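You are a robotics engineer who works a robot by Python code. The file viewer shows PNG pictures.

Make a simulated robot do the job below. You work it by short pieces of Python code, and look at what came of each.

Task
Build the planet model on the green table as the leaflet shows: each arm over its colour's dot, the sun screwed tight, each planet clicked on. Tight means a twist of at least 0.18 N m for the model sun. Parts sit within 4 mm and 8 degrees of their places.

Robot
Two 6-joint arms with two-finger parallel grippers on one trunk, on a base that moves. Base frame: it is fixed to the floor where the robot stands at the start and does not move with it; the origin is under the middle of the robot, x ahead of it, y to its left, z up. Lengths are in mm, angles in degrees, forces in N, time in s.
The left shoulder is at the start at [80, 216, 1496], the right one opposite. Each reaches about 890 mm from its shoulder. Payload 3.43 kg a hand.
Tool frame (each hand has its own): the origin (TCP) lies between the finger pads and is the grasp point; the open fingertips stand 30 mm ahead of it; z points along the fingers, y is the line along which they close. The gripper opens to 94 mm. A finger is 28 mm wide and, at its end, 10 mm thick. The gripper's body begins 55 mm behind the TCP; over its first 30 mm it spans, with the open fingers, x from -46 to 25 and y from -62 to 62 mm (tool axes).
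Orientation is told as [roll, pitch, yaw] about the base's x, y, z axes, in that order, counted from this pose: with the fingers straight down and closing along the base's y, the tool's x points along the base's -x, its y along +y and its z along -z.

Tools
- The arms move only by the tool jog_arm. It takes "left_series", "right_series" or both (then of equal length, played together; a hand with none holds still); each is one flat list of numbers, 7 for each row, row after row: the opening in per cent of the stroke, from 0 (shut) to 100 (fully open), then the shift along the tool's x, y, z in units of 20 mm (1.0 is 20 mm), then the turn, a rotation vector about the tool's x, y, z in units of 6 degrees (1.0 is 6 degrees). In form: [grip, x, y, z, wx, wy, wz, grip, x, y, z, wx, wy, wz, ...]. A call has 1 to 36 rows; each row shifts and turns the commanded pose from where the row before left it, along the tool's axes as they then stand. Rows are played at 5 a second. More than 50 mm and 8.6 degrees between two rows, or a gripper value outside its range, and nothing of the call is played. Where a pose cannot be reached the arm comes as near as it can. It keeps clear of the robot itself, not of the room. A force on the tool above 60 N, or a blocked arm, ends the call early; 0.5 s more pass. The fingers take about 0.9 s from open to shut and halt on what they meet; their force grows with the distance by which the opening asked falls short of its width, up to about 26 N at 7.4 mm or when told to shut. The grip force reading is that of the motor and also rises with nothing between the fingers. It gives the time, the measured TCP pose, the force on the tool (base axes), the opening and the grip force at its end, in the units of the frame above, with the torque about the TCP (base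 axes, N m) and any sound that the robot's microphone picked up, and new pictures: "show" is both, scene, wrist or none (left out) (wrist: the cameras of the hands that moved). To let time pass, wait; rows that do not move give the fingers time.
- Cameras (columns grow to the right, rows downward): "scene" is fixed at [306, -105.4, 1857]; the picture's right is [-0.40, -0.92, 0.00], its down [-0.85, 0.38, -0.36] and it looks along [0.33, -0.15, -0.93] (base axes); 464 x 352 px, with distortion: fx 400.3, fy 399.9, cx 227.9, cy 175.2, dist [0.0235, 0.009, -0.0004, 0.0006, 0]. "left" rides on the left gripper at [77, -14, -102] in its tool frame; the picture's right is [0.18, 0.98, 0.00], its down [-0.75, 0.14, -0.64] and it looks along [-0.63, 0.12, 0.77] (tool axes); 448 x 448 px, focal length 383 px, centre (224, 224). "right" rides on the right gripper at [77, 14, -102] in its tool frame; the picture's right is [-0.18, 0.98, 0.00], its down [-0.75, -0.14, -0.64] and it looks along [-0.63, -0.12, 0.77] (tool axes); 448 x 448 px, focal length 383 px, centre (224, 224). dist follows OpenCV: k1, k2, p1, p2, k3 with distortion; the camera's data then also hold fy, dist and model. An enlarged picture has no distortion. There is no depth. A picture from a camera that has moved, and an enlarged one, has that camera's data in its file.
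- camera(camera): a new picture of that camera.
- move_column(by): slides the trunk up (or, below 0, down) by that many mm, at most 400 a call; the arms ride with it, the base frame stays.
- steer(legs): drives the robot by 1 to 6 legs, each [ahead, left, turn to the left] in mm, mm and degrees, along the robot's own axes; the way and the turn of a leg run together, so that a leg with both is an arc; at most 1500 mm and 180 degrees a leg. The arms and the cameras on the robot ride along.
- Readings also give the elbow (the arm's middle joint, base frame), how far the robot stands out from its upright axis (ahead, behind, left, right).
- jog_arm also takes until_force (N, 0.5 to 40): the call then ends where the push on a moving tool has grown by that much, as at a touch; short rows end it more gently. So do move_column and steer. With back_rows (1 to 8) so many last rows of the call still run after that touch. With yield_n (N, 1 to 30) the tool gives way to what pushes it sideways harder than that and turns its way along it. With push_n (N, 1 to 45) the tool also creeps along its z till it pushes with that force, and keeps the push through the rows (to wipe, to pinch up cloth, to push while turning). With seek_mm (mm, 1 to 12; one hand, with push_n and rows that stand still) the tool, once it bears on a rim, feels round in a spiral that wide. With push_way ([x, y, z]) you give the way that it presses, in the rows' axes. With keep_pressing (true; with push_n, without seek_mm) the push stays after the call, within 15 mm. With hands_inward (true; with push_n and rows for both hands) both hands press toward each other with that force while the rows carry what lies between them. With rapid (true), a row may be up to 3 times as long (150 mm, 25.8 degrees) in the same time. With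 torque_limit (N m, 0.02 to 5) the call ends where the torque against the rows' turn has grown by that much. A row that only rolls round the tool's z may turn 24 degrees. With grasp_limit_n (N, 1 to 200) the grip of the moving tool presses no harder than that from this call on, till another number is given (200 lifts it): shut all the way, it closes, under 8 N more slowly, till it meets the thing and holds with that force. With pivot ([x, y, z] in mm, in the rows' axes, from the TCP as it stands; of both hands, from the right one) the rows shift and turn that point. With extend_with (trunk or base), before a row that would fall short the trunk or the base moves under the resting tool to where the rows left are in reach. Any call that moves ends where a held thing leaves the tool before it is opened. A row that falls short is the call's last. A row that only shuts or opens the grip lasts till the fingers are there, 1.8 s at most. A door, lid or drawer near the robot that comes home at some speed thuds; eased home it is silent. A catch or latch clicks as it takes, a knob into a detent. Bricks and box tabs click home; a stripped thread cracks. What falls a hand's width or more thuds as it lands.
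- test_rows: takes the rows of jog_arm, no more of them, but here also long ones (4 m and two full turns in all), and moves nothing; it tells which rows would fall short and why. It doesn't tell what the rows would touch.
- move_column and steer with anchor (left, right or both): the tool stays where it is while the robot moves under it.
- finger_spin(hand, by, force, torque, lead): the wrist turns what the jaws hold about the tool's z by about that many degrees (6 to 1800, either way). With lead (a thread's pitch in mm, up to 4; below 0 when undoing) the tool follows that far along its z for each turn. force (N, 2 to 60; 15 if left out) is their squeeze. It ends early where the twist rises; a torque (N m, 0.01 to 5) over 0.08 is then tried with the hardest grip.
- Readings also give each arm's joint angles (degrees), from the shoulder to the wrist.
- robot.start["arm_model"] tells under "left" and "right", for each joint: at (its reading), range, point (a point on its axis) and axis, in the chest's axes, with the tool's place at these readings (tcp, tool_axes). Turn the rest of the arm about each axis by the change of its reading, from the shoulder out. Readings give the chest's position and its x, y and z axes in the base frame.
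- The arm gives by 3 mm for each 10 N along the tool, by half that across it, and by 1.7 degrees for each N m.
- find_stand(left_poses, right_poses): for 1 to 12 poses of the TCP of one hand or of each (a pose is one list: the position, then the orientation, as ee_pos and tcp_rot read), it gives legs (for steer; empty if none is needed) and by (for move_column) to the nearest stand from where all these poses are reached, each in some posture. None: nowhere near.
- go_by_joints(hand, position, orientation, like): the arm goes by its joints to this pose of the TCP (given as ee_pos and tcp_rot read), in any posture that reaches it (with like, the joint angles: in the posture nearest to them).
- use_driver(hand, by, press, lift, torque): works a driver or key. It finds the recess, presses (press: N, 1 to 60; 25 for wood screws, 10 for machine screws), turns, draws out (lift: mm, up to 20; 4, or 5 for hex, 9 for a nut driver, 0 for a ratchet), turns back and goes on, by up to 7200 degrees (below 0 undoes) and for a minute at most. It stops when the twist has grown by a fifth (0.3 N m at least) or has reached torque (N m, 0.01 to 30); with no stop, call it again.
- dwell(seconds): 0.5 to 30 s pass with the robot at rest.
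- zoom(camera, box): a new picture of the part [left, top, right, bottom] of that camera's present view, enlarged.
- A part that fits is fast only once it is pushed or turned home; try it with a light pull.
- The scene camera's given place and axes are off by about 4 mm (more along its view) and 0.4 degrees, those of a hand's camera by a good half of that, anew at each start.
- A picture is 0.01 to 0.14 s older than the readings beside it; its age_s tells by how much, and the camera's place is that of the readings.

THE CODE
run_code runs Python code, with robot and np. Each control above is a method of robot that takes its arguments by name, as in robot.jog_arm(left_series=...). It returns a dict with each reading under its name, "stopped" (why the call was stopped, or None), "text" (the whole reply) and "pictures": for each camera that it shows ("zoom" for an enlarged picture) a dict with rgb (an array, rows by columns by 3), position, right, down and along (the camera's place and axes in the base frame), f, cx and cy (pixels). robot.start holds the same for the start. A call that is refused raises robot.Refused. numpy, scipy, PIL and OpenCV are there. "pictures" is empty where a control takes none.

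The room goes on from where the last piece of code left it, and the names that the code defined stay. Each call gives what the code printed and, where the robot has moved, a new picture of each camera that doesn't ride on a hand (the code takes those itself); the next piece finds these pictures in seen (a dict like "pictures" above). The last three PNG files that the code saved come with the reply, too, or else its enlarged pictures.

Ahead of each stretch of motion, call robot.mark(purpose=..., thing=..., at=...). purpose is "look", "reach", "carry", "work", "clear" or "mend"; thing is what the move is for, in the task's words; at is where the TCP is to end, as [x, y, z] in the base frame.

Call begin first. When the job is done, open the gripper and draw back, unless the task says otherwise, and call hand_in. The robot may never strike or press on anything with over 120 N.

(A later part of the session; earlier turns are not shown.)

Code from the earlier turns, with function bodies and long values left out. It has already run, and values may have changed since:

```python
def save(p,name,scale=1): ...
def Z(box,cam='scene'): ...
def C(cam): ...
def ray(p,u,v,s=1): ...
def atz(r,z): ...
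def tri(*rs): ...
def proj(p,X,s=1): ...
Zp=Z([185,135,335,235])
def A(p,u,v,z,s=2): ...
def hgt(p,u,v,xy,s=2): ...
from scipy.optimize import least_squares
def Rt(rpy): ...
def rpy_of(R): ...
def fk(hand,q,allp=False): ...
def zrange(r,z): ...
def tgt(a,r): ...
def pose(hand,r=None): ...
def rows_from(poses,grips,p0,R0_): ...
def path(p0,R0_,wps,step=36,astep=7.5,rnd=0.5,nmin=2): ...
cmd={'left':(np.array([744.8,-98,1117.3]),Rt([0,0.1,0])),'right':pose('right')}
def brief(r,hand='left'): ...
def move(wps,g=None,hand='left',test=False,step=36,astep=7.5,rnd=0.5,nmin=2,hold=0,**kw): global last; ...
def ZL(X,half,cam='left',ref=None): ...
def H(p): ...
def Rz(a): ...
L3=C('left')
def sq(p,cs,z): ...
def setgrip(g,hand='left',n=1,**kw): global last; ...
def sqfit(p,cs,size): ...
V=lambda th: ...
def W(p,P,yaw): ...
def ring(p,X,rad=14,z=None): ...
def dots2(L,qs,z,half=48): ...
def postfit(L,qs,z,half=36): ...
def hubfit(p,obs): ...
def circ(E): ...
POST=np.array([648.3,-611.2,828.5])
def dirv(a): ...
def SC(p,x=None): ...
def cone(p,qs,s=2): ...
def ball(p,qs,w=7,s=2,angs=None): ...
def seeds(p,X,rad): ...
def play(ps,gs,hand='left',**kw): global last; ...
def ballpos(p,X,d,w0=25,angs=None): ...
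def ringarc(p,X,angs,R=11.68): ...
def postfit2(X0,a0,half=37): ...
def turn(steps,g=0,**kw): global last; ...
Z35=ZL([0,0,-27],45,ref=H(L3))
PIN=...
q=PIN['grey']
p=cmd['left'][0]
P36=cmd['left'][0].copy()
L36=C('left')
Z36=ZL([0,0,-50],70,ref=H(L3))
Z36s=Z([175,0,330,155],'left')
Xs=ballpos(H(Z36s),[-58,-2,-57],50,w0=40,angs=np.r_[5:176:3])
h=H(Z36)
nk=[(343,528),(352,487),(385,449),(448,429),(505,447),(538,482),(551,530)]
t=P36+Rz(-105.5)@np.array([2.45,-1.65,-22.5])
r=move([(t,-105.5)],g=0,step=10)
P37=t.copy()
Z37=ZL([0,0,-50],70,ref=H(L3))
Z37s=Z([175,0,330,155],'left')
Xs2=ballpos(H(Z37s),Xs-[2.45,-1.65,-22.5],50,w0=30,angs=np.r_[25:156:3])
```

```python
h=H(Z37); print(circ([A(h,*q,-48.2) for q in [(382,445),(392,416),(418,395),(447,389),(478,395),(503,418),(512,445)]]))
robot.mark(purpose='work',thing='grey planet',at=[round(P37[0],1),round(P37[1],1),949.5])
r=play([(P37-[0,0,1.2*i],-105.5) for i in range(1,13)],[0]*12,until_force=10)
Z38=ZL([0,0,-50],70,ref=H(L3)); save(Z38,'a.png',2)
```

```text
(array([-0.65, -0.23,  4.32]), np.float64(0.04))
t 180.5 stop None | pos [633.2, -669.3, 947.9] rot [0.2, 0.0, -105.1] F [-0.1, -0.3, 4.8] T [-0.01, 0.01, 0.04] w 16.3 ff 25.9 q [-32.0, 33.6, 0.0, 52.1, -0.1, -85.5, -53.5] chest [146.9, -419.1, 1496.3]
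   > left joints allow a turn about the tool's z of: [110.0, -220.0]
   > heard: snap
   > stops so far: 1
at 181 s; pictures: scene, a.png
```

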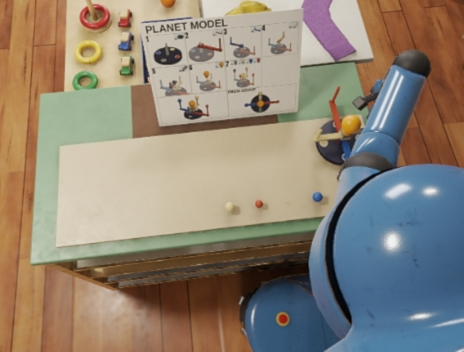

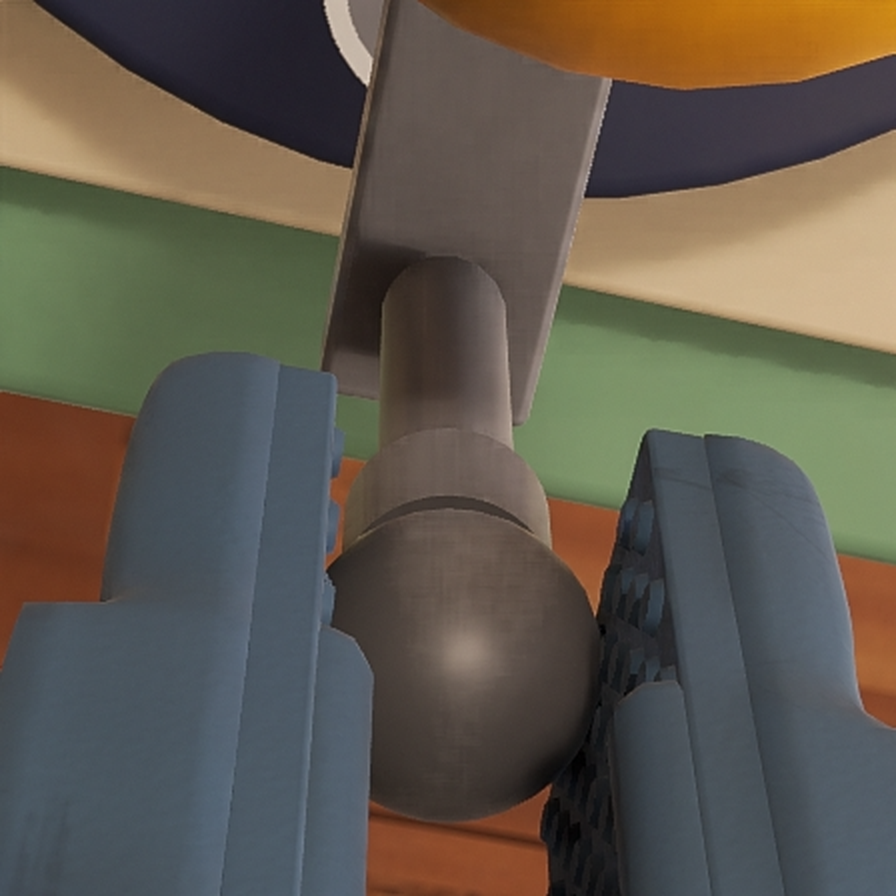

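```python
def pull(dz,yaw):
    p=cmd['left'][0]; n=max(1,int(np.ceil(dz/1.1)))
    return play([(p+[0,0,dz*(i+1)/n],yaw) for i in range(n)]+[(p+[0,0,dz],yaw)]*3,[0]*(n+3))
h=H(Z38); print('foot z',hgt(h,445,311,[-0.5,-0.27]))
robot.mark(purpose='work',thing='grey planet',at=(cmd['left'][0]+[0,0,2.1]).round(1).tolist())
r=pull(2.1,-105.5)
Z39=ZL([0,0,-50],70,ref=H(L3)); save(Z39,'a.png',2)
```

```text
foot z (np.float64(-70.1), [0.02, 0.02])
t 181.6 stop None | pos [633.2, -669.3, 947.9] rot [0.3, 0.0, -105.1] F [1.8, -3.5, -0.1] T [-0.06, -0.06, 0.0] w 16.3 ff 25.7 q [-32.0, 33.5, 0.0, 52.3, -0.1, -85.5, -53.5] chest [147.2, -419.2, 1496.2]
   > left_mean force: [0.56, -2.61, 1.26]
   > right_mean force: [0.28, 0.06, 0.22]
   > left joints allow a turn about the tool's z of: [110.0, -220.0]
   > stops so far: 1
at 182 s; pictures: scene, a.png
```

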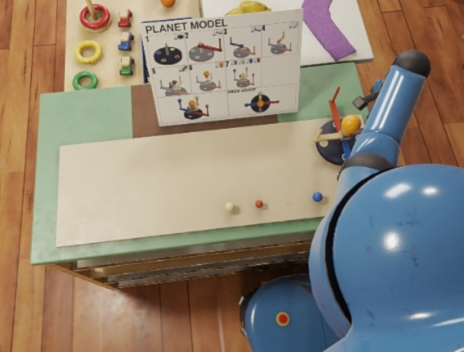

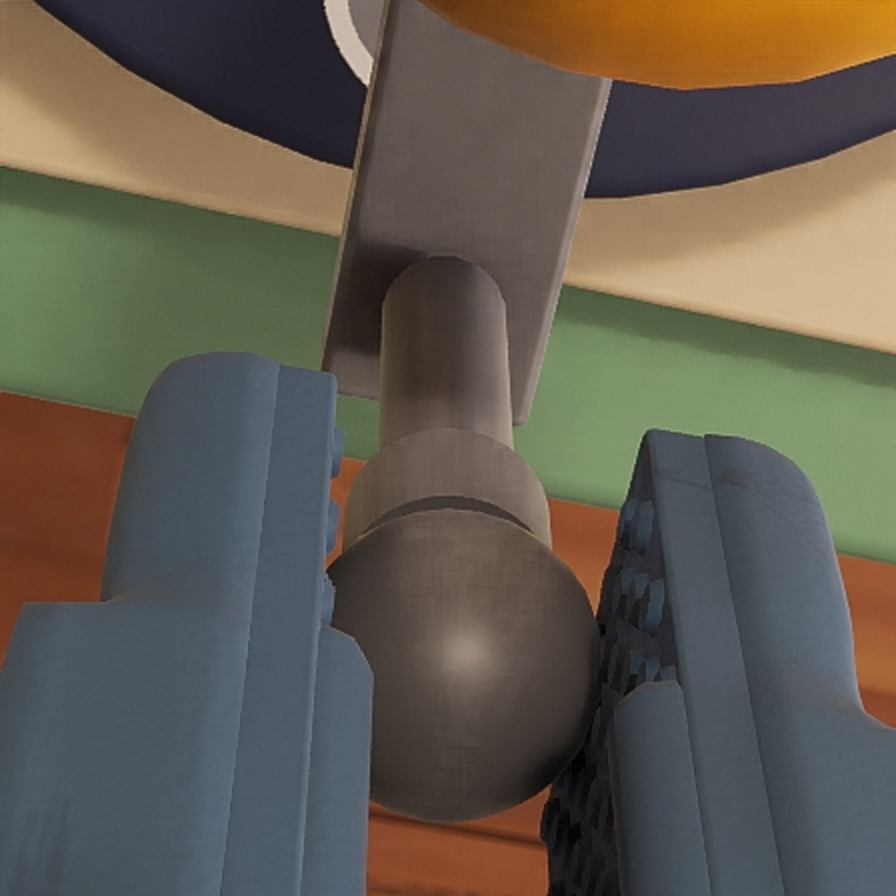

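```python
p=cmd['left'][0]+[0,-0.3,1.3]
r=play([(p,-105.5)]*4,[0]*4)
Z39=ZL([0,0,-50],70,ref=H(L3)); save(Z39,'a.png',2)
```

```text
t 182.5 stop None | pos [633.2, -669.3, 947.9] rot [0.3, 0.0, -105.1] F [1.2, -3.0, -1.2] T [-0.11, -0.06, 0.05] w 16.3 ff 25.8 q [-32.0, 33.4, 0.0, 52.5, -0.1, -85.6, -53.5] chest [147.2, -419.5, 1496.0]
   > left_mean force: [0.97, -3.23, -0.89]
   > right_mean force: [0.22, 0.17, -0.13]
   > left joints allow a turn about the tool's z of: [110.0, -220.0]
   > stops so far: 1
at 183 s; pictures: scene, a.png
```

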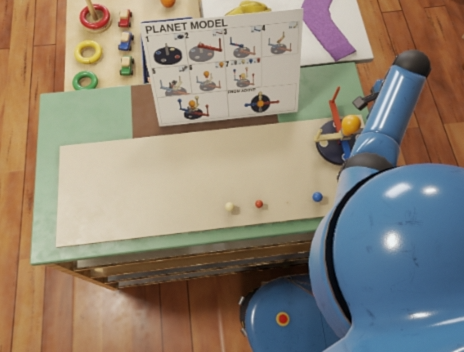

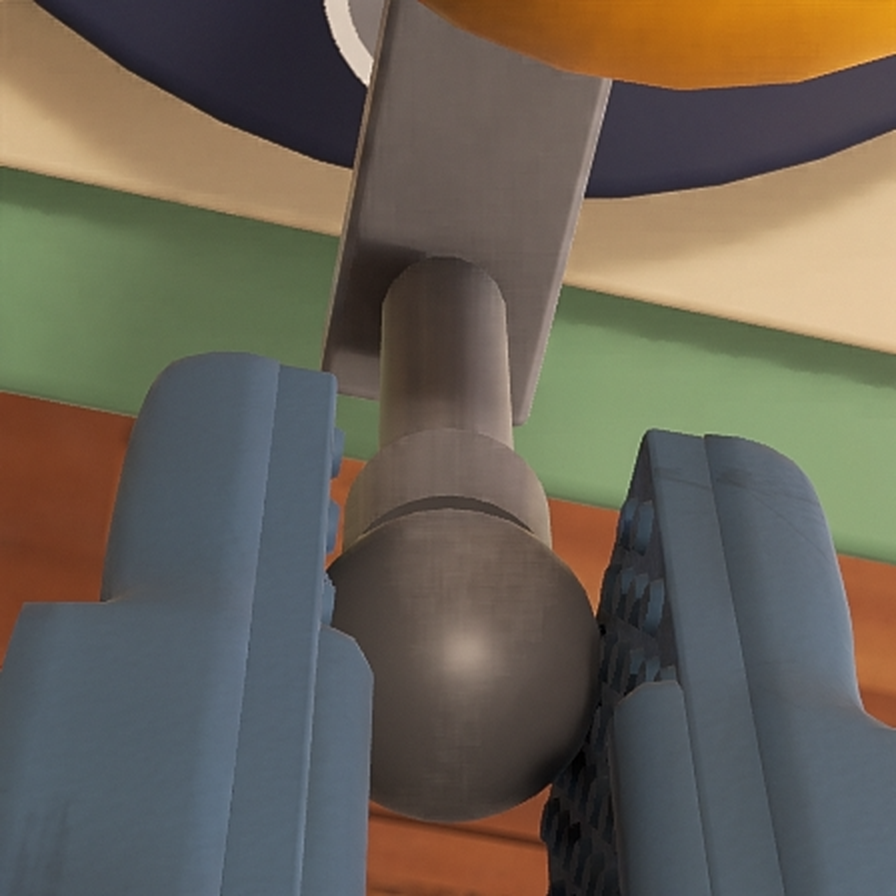

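```python
robot.mark(purpose='clear',thing='grey planet',at=[631,-668,1000])
r=setgrip(38)
robot.mark(purpose='reach',thing='cream planet',at=[595.9,-235.6,852])
p=cmd['left'][0]
wps=[([p[0],p[1],1012],-105.5),([620,-540,1005],-105.5),([597,-250,925],-105.5),([595.5,-235.6,882],-105.5)]
r=move(wps,g=lambda i,n:38 if i<4 else 44,rnd=0.4)
P40=cmd['left'][0].copy()
L40=C('left'); save(L40,'a.png',2)
Z40=ZL([0,0,-55],55,ref=H(L3)); save(Z40,'b.png',2)
Zm2=Z([295,85,395,185]); save(Zm2,'c.png',2)
```

```text
t 183.5 stop None | pos [633.2, -668.2, 949.1] rot [0.2, 0.0, -105.2] F [0.0, 0.6, 0.1] T [0.05, 0.0, 0.0] w 35.0 ff 0.0 q [-32.0, 33.2, 0.0, 52.8, -0.1, -85.9, -53.6] chest [147.4, -418.7, 1496.4]
   > left_mean force: [0.7, -1.24, -0.53]
   > right_mean force: [-0.16, 0.04, -0.03]
   > left joints allow a turn about the tool's z of: [110.0, -220.0]
   > stops so far: 1
t 187.4 stop None | pos [597.9, -234.1, 880.5] rot [-0.1, -0.1, -105.2] F [1.4, 0.2, 0.0] T [-0.03, 0.02, -0.02] w 41.0 ff 0.1 q [21.1, -7.8, 0.0, 96.2, 0.1, -88.5, -106.8] chest [147.2, -418.4, 1496.4]
   > left joints allow a turn about the tool's z of: [60.0, -280.0]
   > stops so far: 1
   cmd [ 595.5 -235.6  882. ] 17 rows
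at 187 s; pictures: scene, a.png, b.png, c.png
```

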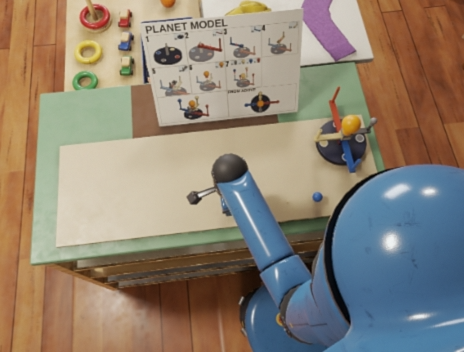

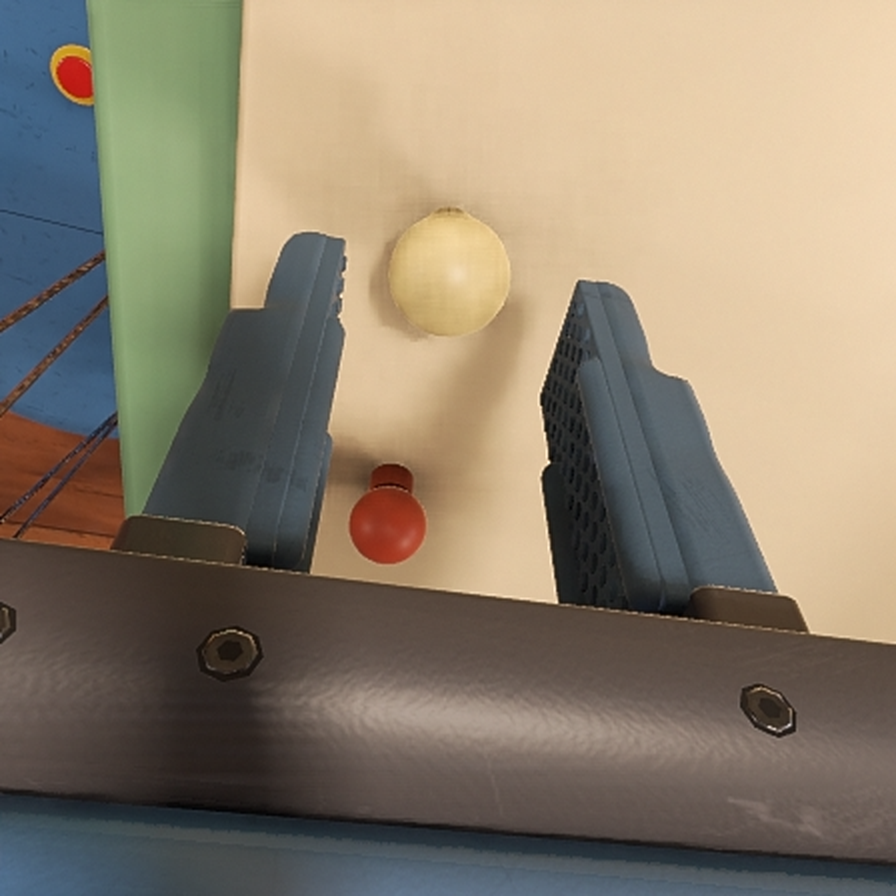

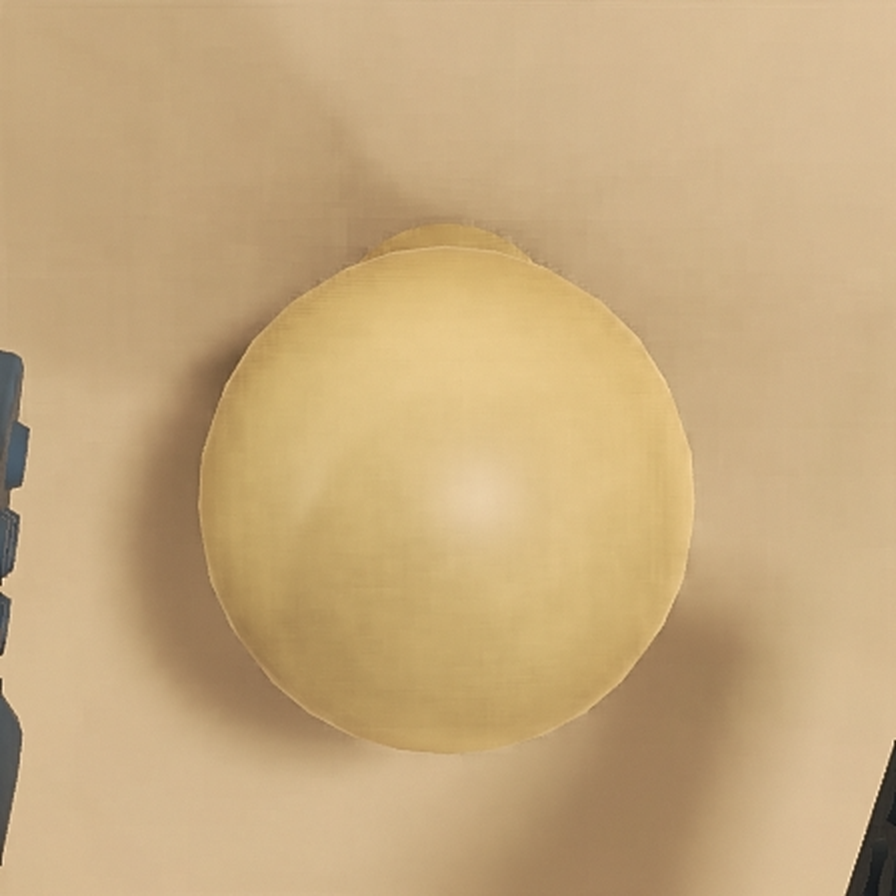

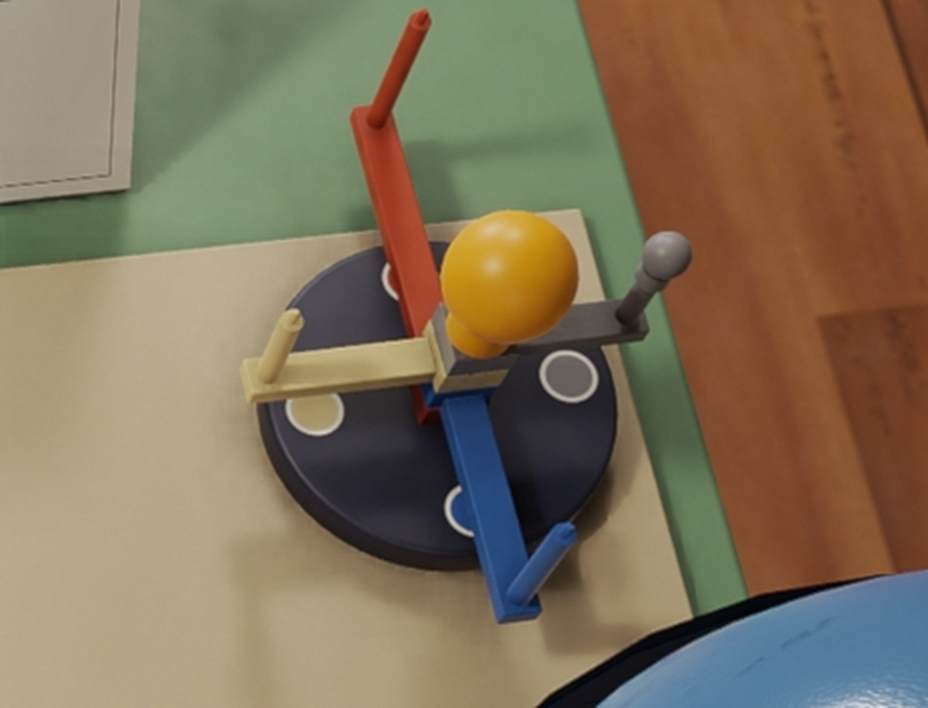

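```python
rs,sa=ball(H(Z40),[(198,495),(445,246),(695,495),(450,754),(280,690),(610,305)])
X=rs[0]+rs[1]*12.96/sa; print(X,P40+Rz(-105.5)@X)
Z40r=Z([155,220,230,295],'left'); rs,sa=ball(W(Z40r,P40,-105.5),seeds(H(Z40r),A(H(L40),388,525,-52),11),w=25); Xr,e=tri(rs,ray(SC(Zp),458,471,2)); print('red',Xr,e,2*sa*np.linalg.norm(Xr-rs[0]))
assert np.linalg.norm(X[:2])<5 and abs(X[2]+50)<3.5
t=P40+Rz(-105.5)@(X-[0,-0.1,-21])
robot.mark(purpose='reach',thing='cream planet',at=t.round(1).tolist())
r=move([(t,-105.5)],g=38,step=12)
Z41=ZL([0,0,-27],55,ref=H(L3)); save(Z41,'a.png',2)
X=ballpos(H(Z41),[0,0,-21],25.92,w0=35); print(X)
```

```text
[  0.15  -0.08 -49.05] [ 595.38 -235.73  832.95]
red [ 571.93 -311.25  831.67] [0.24, 0.24] 21.630262948733996
t 188.7 stop None | pos [598.6, -235.5, 852.9] rot [-0.1, -0.1, -105.2] F [-0.3, 0.3, 0.2] T [-0.02, 0.02, -0.03] w 35.5 ff 0.0 q [21.0, -7.0, 0.0, 90.5, 0.1, -83.6, -106.7] chest [147.2, -418.4, 1496.4]
   > left joints allow a turn about the tool's z of: [60.0, -280.0]
   > stops so far: 1
   cmd [ 595.48 -235.75  853.95] 5 rows
[  0.17  -0.53 -22.21]
at 189 s; pictures: scene, a.png
```

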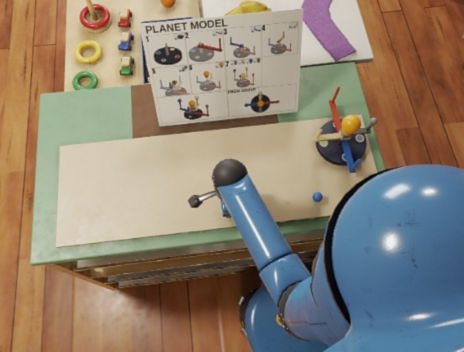

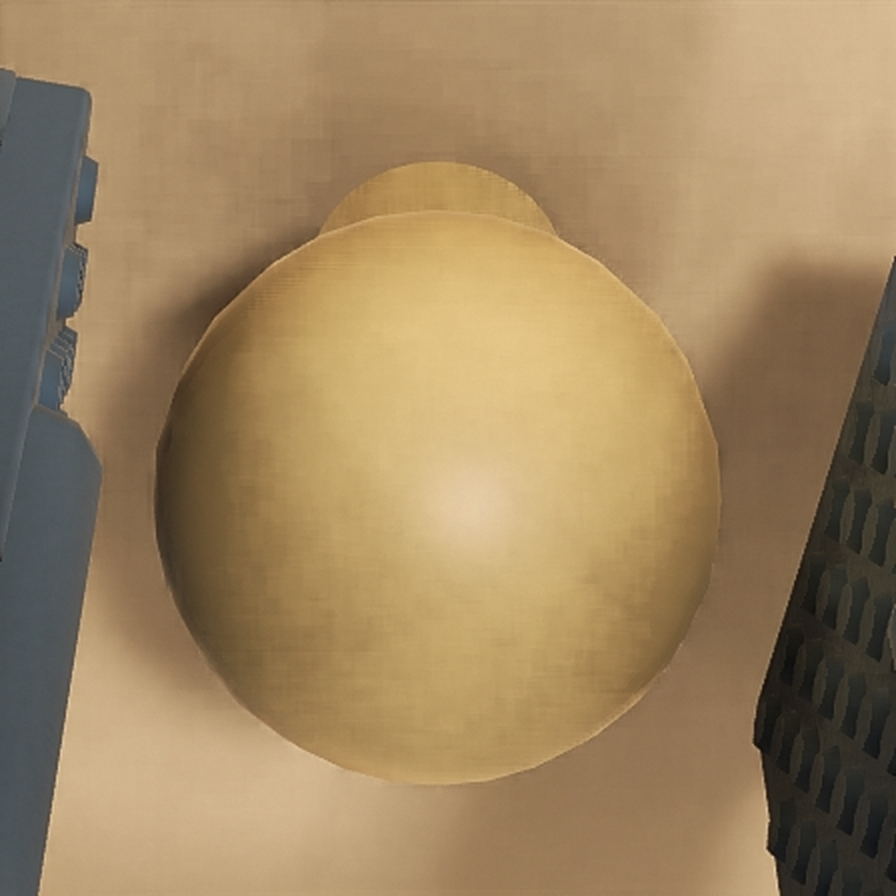

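```python
h=H(Z41)
for dz in (20,21,22): print(dz,circ([A(h,*q,X[2]-dz) for q in [(320,235),(345,197),(385,170),(438,160),(490,170),(530,197),(557,235)]]))
t=cmd['left'][0]+Rz(-105.5)@np.array([0,-0.3,-0.5])
r=play([(t,-105.5),(t,-105.5)],[34,0])
Z42=ZL([0,0,-27],55,ref=H(L3)); save(Z42,'a.png',2)
assert 21<r['left_gripper_width']<27
q=PIN['cream']+[-1.5,-1,0]
robot.mark(purpose='carry',thing='cream planet',at=[round(q[0],1),round(q[1],1),955])
p=cmd['left'][0]
r=move([([p[0]+2,p[1]-8,925],-105.5),([q[0]-12,q[1]+48,1005],-105.5),([q[0],q[1],990],-105.5)],g=0)
P43=cmd['left'][0].copy()
L43=C('left'); save(L43,'b.png',2)
Z43=ZL([0,0,-60],75,ref=H(L3)); save(Z43,'c.png',2)
```

```text
20 (array([-0.58, -0.67,  6.36]), np.float64(0.04))
21 (array([-0.06, -0.57,  6.41]), np.float64(0.04))
22 (array([ 0.46, -0.48,  6.45]), np.float64(0.04))
t 190.2 stop None | pos [596.6, -236.6, 854.3] rot [-0.1, 0.0, -105.2] F [-0.7, 0.3, 3.7] T [0.0, 0.01, 0.01] w 24.2 ff 26.1 q [20.9, -7.1, 0.0, 90.6, 0.0, -83.6, -106.6] chest [146.9, -418.5, 1496.5]
   > left joints allow a turn about the tool's z of: [60.0, -280.0]
   > stops so far: 1
t 193.2 stop None | pos [670.3, -535.7, 989.6] rot [-0.1, 0.0, -105.3] F [0.3, -0.4, -0.8] T [-0.01, 0.0, 0.0] w 24.2 ff 26.1 q [-18.5, 20.0, 0.0, 81.5, 0.1, -101.6, -67.2] chest [147.2, -418.6, 1496.4]
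   > left joints allow a turn about the tool's z of: [100.0, -240.0]
   > stops so far: 1
   cmd [ 668.18 -536.15  990.  ] 13 rows
at 193 s; pictures: scene, a.png, b.png, c.png
```

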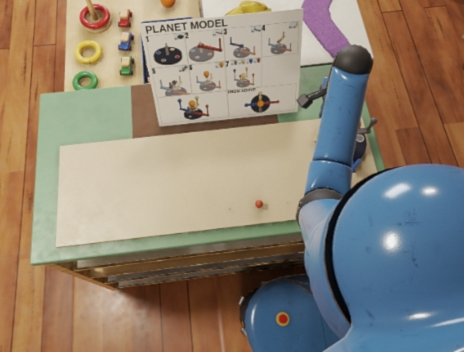

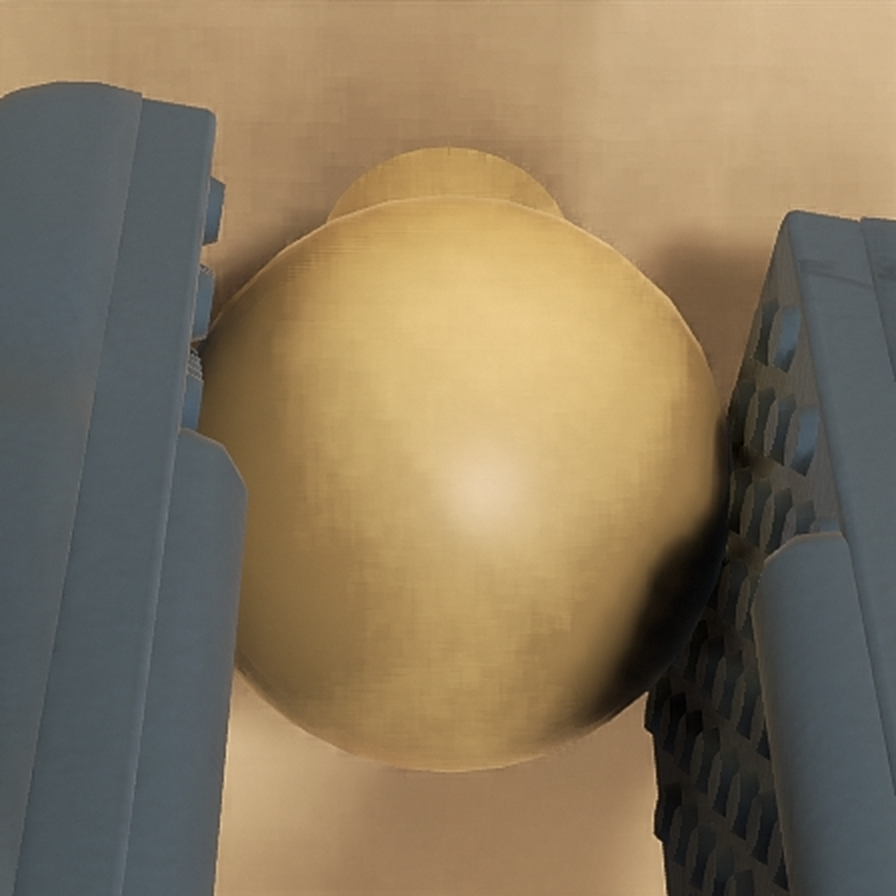

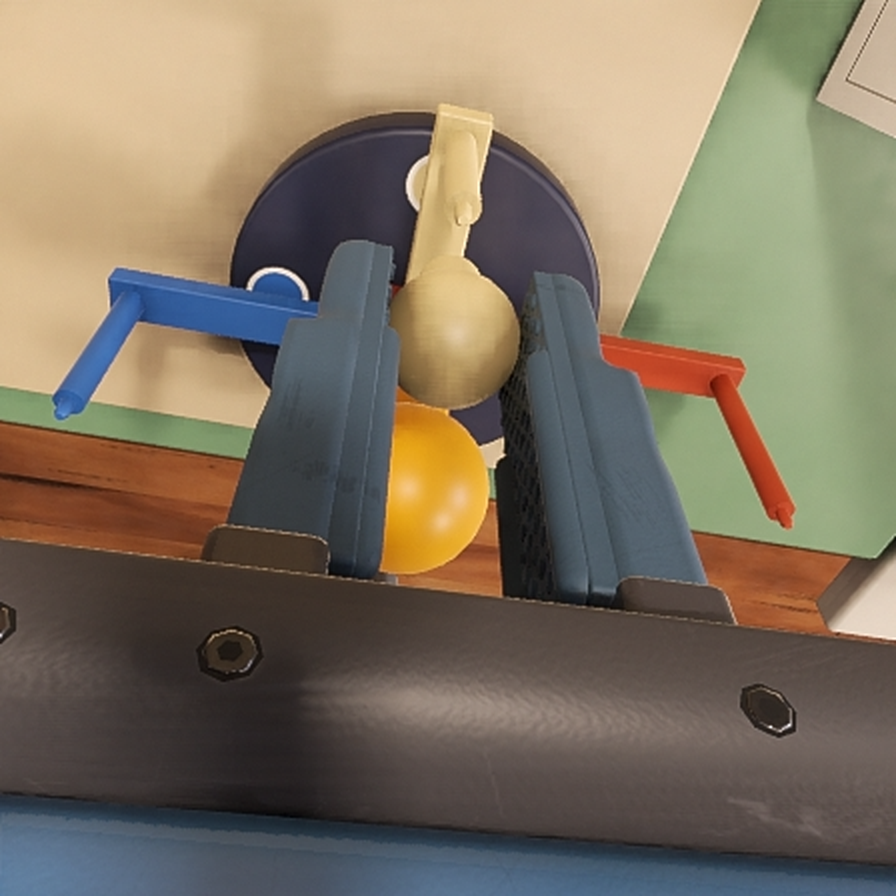

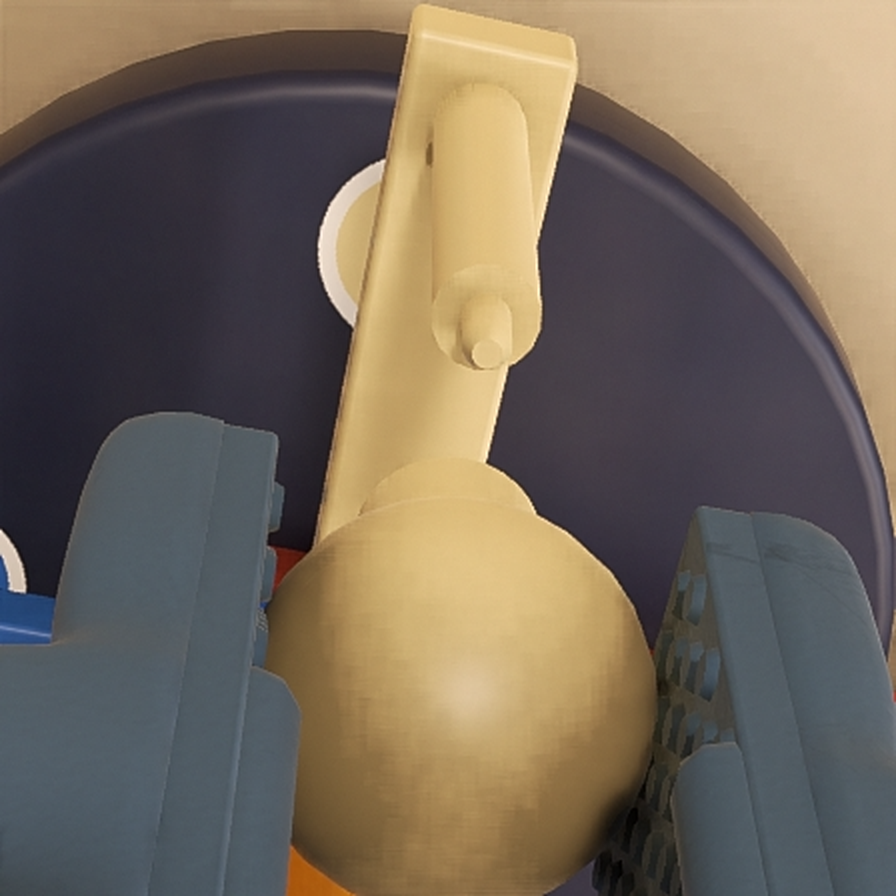

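```python
Z43b=Z([0,160,75,235],'left'); Z43r=Z([350,210,425,285],'left'); save(Z43b,'a.png',2); save(Z43r,'b.png',2)
h=H(Z43)
Xb=ballpos(H(Z42),[-0.4,0,-22.4],25.92,w0=15,angs=np.r_[45:130:3,225:330:3]); print('ball',Xb)
nkc=circ([A(h,*q,Xb[2]-21) for q in [(360,513),(378,486),(410,464),(448,457),(488,464),(519,486),(537,513)]]); print('neck',nkc)
for z in (-76.5,-78,-79.5): print(z,'shoulder',A(h,487,318,z),'tip',A(h,486,354,z+7),'blue',A(H(L43),61,414,z+7),'red',A(H(L43),789,525,z+7),np.linalg.norm(A(H(L43),61,414,z+7)-A(H(L43),789,525,z+7)))
Zs1=Z([310,75,388,134]); Zs2=Z([305,112,383,171]); 
im=np.vstack([Zs1['rgb'],Zs2['rgb']]); save({'rgb':im},'c.png',2); print(Zs1['rgb'].shape)
```

```text
ball [ -0.69  -0.15 -22.18]
neck (array([-1.02, -0.21,  6.5 ]), np.float64(0.04))
-76.5 shoulder [ -3.91   2.45 -76.5 ] tip [ -3.9    2.26 -69.5 ] blue [ 71.84 -96.58 -69.5 ] red [ 75.36 122.96 -69.5 ] 219.56749993592683
-78 shoulder [ -3.3    2.59 -78.  ] tip [ -3.27   2.41 -71.  ] blue [ 73.14 -97.3  -71.  ] red [ 76.69 124.18 -71.  ] 221.5071421615092
-79.5 shoulder [ -2.7    2.73 -79.5 ] tip [ -2.63   2.56 -72.5 ] blue [ 74.44 -98.02 -72.5 ] red [ 78.02 125.39 -72.5 ] 223.44678438709164
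(354, 464, 3)
at 193 s; pictures: a.png, b.png, c.png
```

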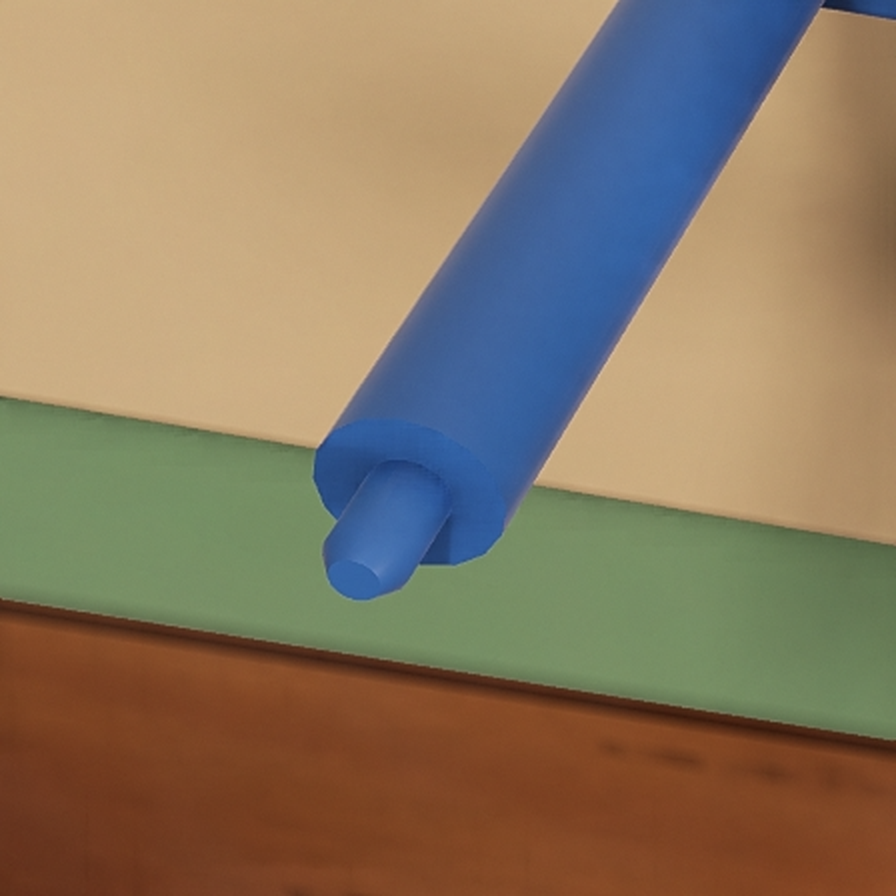

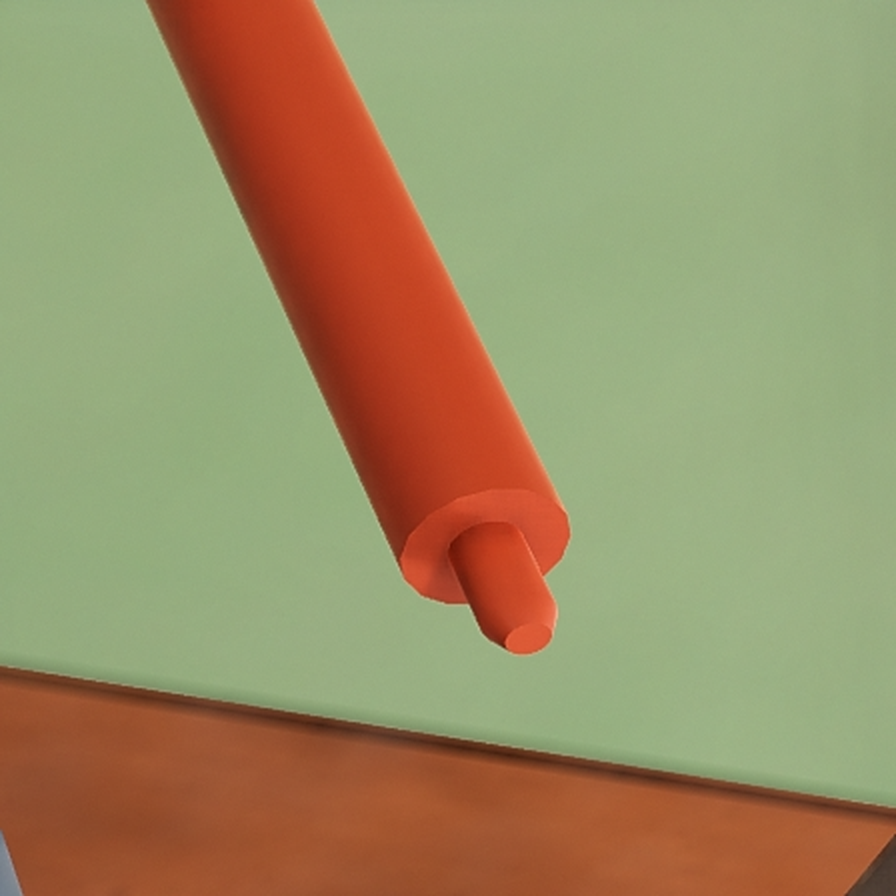

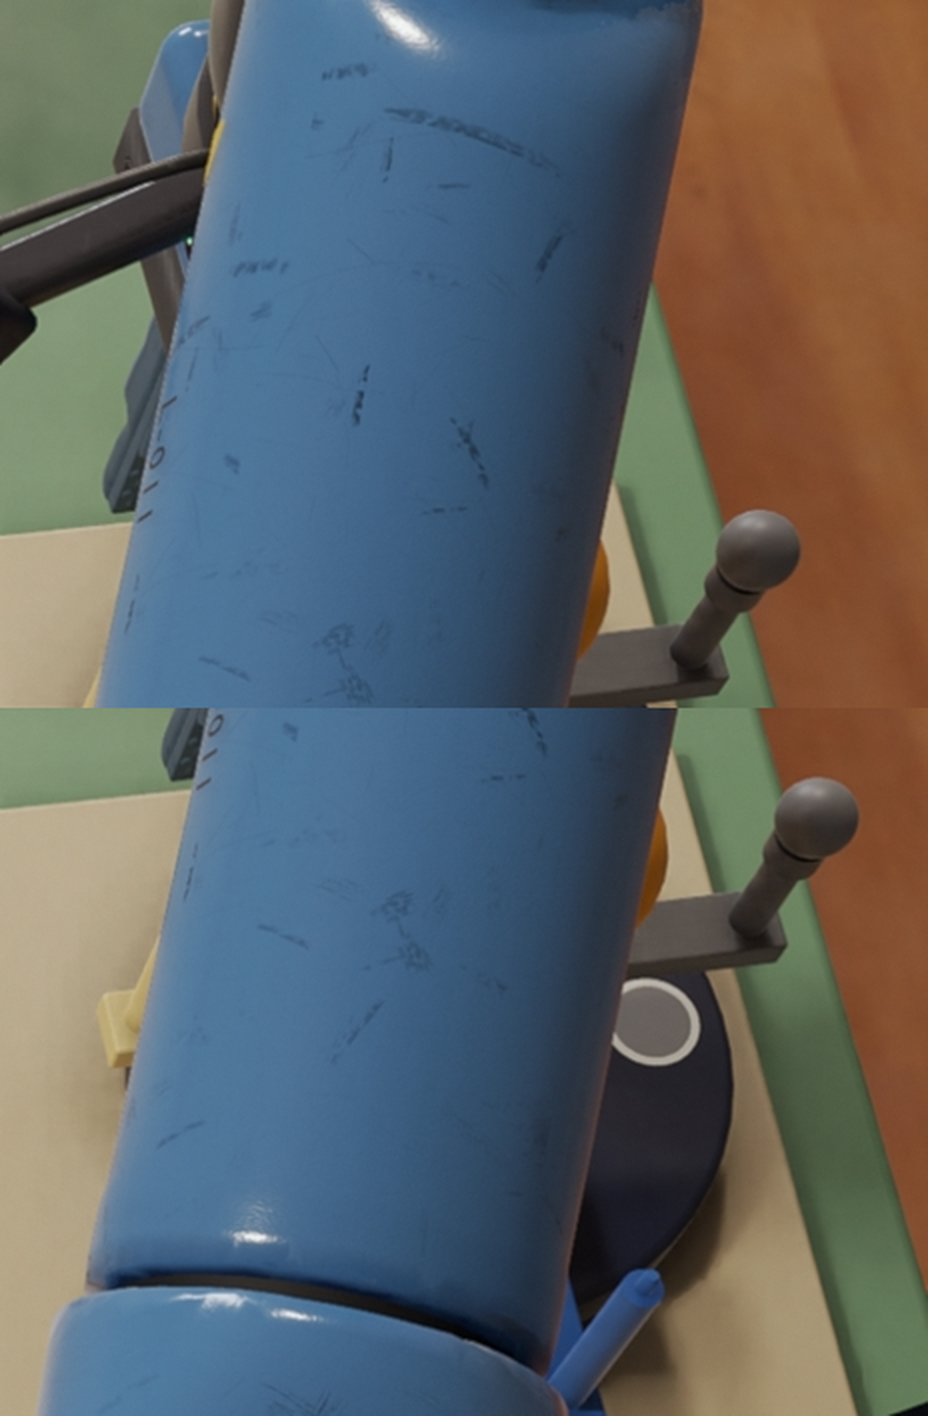

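```python
sm=SC(Zm2); tips={k:A(sm,*q,919.3) for k,q in {'red':(423,13),'blue':(571,527),'cream':(295,313)}.items()}; print(tips,np.linalg.norm(tips['red']-tips['blue']))
for z in (-71,-72): 
    b=A(H(Z43b),353,580,z); rr=A(H(Z43r),528,638,z); print(z,np.linalg.norm(b-rr),P43+Rz(-105.3)@b,P43+Rz(-105.3)@rr)
PINb=P43+Rz(-105.3)@A(H(Z43b),353,580,-71.3); PINr=P43+Rz(-105.3)@A(H(Z43r),528,638,-71.3)
t=P43+Rz(-105.5)@np.array([-2.15,2.55,-25])
r=move([(t,-105.5)],g=0,step=10)
P44=t.copy()
Z44=ZL([0,0,-55],60,ref=H(L3)); save(Z44,'a.png',2)
L44=C('left'); save(L44,'b.png',2)
```

```text
{'red': array([ 766.62, -643.7 ,  919.3 ]), 'blue': array([ 552.41, -582.93,  919.3 ]), 'cream': array([ 670.34, -533.72,  919.3 ])} 222.66665385079972
-71 222.3476413841425 [ 554.06 -582.04  919.  ] [ 767.68 -643.71  919.  ]
-72 223.6456427932735 [ 553.36 -582.76  918.  ] [ 768.23 -644.78  918.  ]
t 194.5 stop None | pos [673.8, -534.0, 963.7] rot [-0.1, 0.0, -105.2] F [0.8, 0.5, 0.0] T [-0.01, 0.04, -0.02] w 24.2 ff 26.4 q [-18.0, 20.0, 0.0, 77.0, 0.1, -97.1, -67.6] chest [147.3, -418.5, 1496.4]
   > left joints allow a turn about the tool's z of: [100.0, -240.0]
   > stops so far: 1
   cmd [ 671.21 -534.76  965.  ] 5 rows
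at 195 s; pictures: scene, a.png, b.png
```

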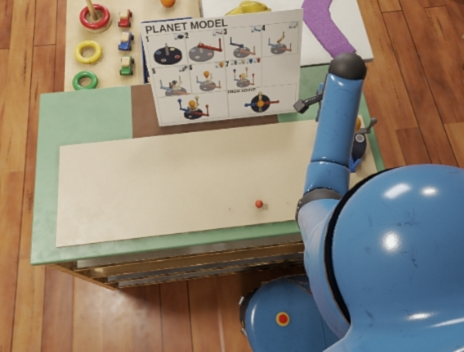

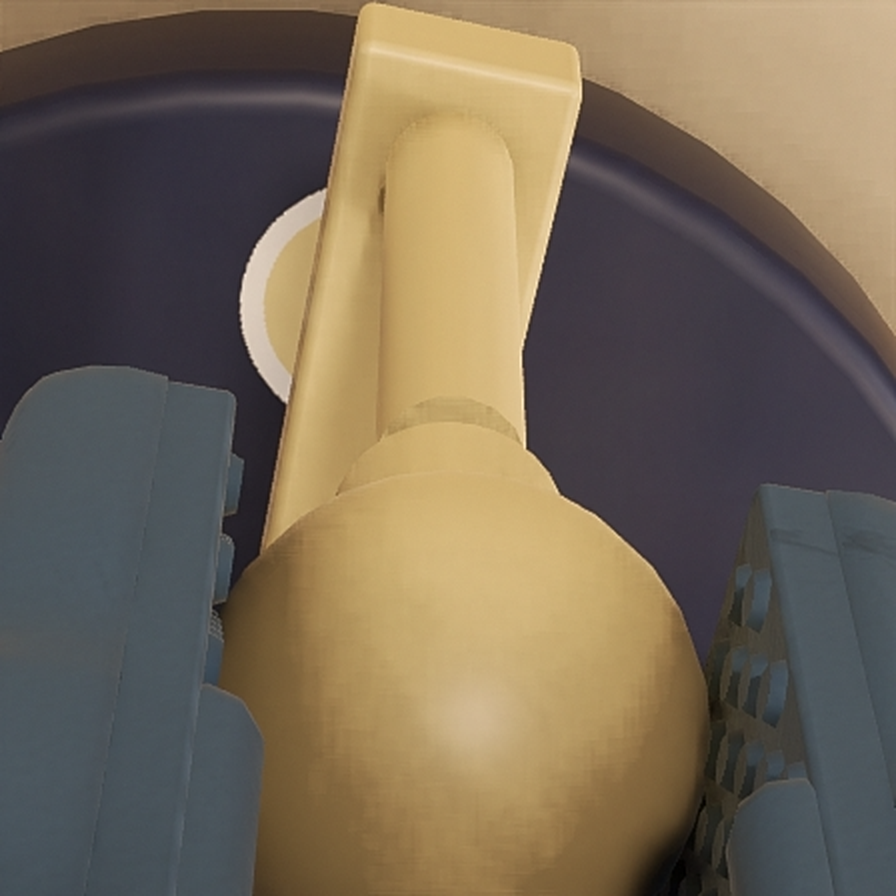

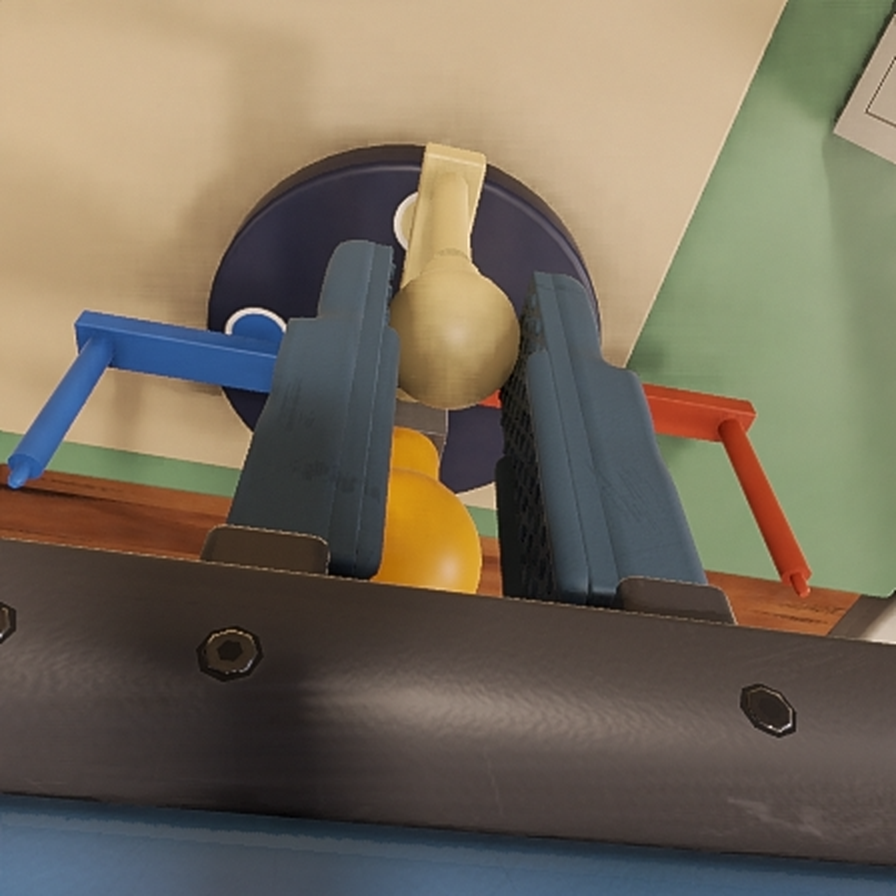

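```python
def circR(E,R):
    E=np.array(E)[:,:2]; return least_squares(lambda x:np.linalg.norm(E-x,axis=1)-R,E.mean(0)+[R/2,0]).x
h=H(Z44); c_=circR([A(h,*q,-53.2) for q in [(378,440),(392,418),(420,401),(450,396),(483,402),(510,423),(525,447)]],4.4); print(c_,nkc[0])
assert np.linalg.norm(c_-nkc[0][:2])<0.7
robot.mark(purpose='work',thing='cream planet',at=[round(P44[0],1),round(P44[1],1),954])
r=play([(P44-[0,0,1.25*i],-105.5) for i in range(1,13)],[0]*12,until_force=10)
Z45=ZL([0,0,-55],60,ref=H(L3)); save(Z45,'a.png',2)
```

```text
[0.03 0.07] [-1.02 -0.21  6.5 ]
Traceback (most recent call last):
  File "code77", line 5, in <module>
    assert np.linalg.norm(c_-nkc[0][:2])<0.7
           ^^^^^^^^^^^^^^^^^^^^^^^^^^^^^^^^^
AssertionError
at 195 s; pictures: none, as the robot has not moved
```

```python
Z44b=Z([0,195,75,270],'left'); Z44r=Z([360,250,435,325],'left'); save(Z44b,'a.png',2); save(Z44r,'b.png',2)
for z in (-45,-46,-47):
    b=A(H(L44),14,483,z); rr=A(H(L44),804,593,z); print(z,np.linalg.norm(b-rr),b-A(H(Z43b),353,580,-71.25),rr-A(H(Z43r),528,638,-71.25))
```

```text
-45 220.22673373257177 [ 1.44 -1.5  26.25] [ 1.48 -3.94 26.25]
-46 221.74240292550073 [ 2.48 -2.08 25.25] [ 2.55 -3.01 25.25]
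-47 223.25807211842962 [ 3.52 -2.67 24.25] [ 3.61 -2.08 24.25]
at 195 s; pictures: a.png, b.png
```

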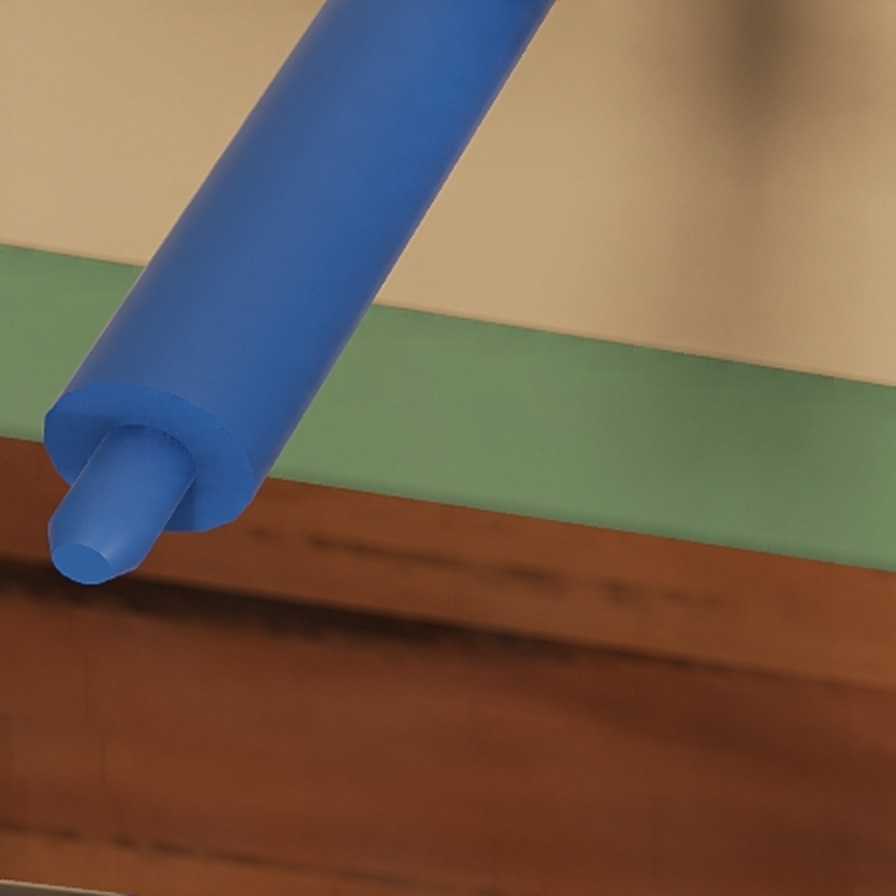

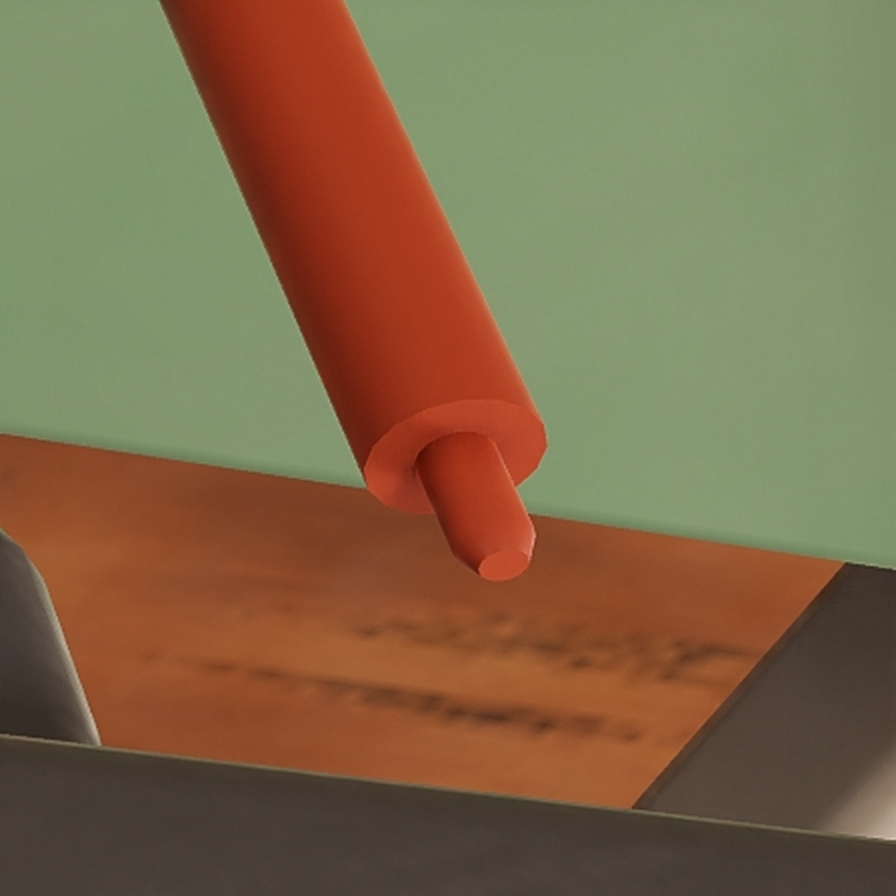

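```python
b=A(H(Z44b),82,563,-46.5); rr=A(H(Z44r),503,565,-46.5); k=222.67/np.linalg.norm(b-rr); z=100.3-146.8*k; print(z)
c_=circR([A(H(Z44),*q,z-7) for q in [(378,440),(392,418),(420,401),(450,396),(483,402),(510,423),(525,447)]],4.35); d=c_-nkc[0][:2]; print(d)
assert np.linalg.norm(d)<1.6
P45=P44+Rz(-105.5)@np.r_[d*0.85,0]
robot.mark(purpose='work',thing='cream planet',at=[round(P45[0],1),round(P45[1],1),954])
r=play([(P45-[0,0,1.25*i],-105.5) for i in range(1,13)],[0]*12,until_force=10)
Z45=ZL([0,0,-55],60,ref=H(L3)); save(Z45,'a.png',2)
```

```text
-46.25386706089533
[1.01 0.28]
t 197.2 stop None | pos [674.1, -535.4, 952.8] rot [0.1, -0.3, -105.1] F [-0.1, -0.8, 4.8] T [-0.06, -0.05, 0.02] w 24.2 ff 26.2 q [-18.1, 20.1, 0.0, 74.7, 0.2, -94.6, -67.6] chest [146.1, -418.9, 1494.8]
   > left joints allow a turn about the tool's z of: [100.0, -240.0]
   > heard: snap
   > stops so far: 1
at 197 s; pictures: scene, a.png
```

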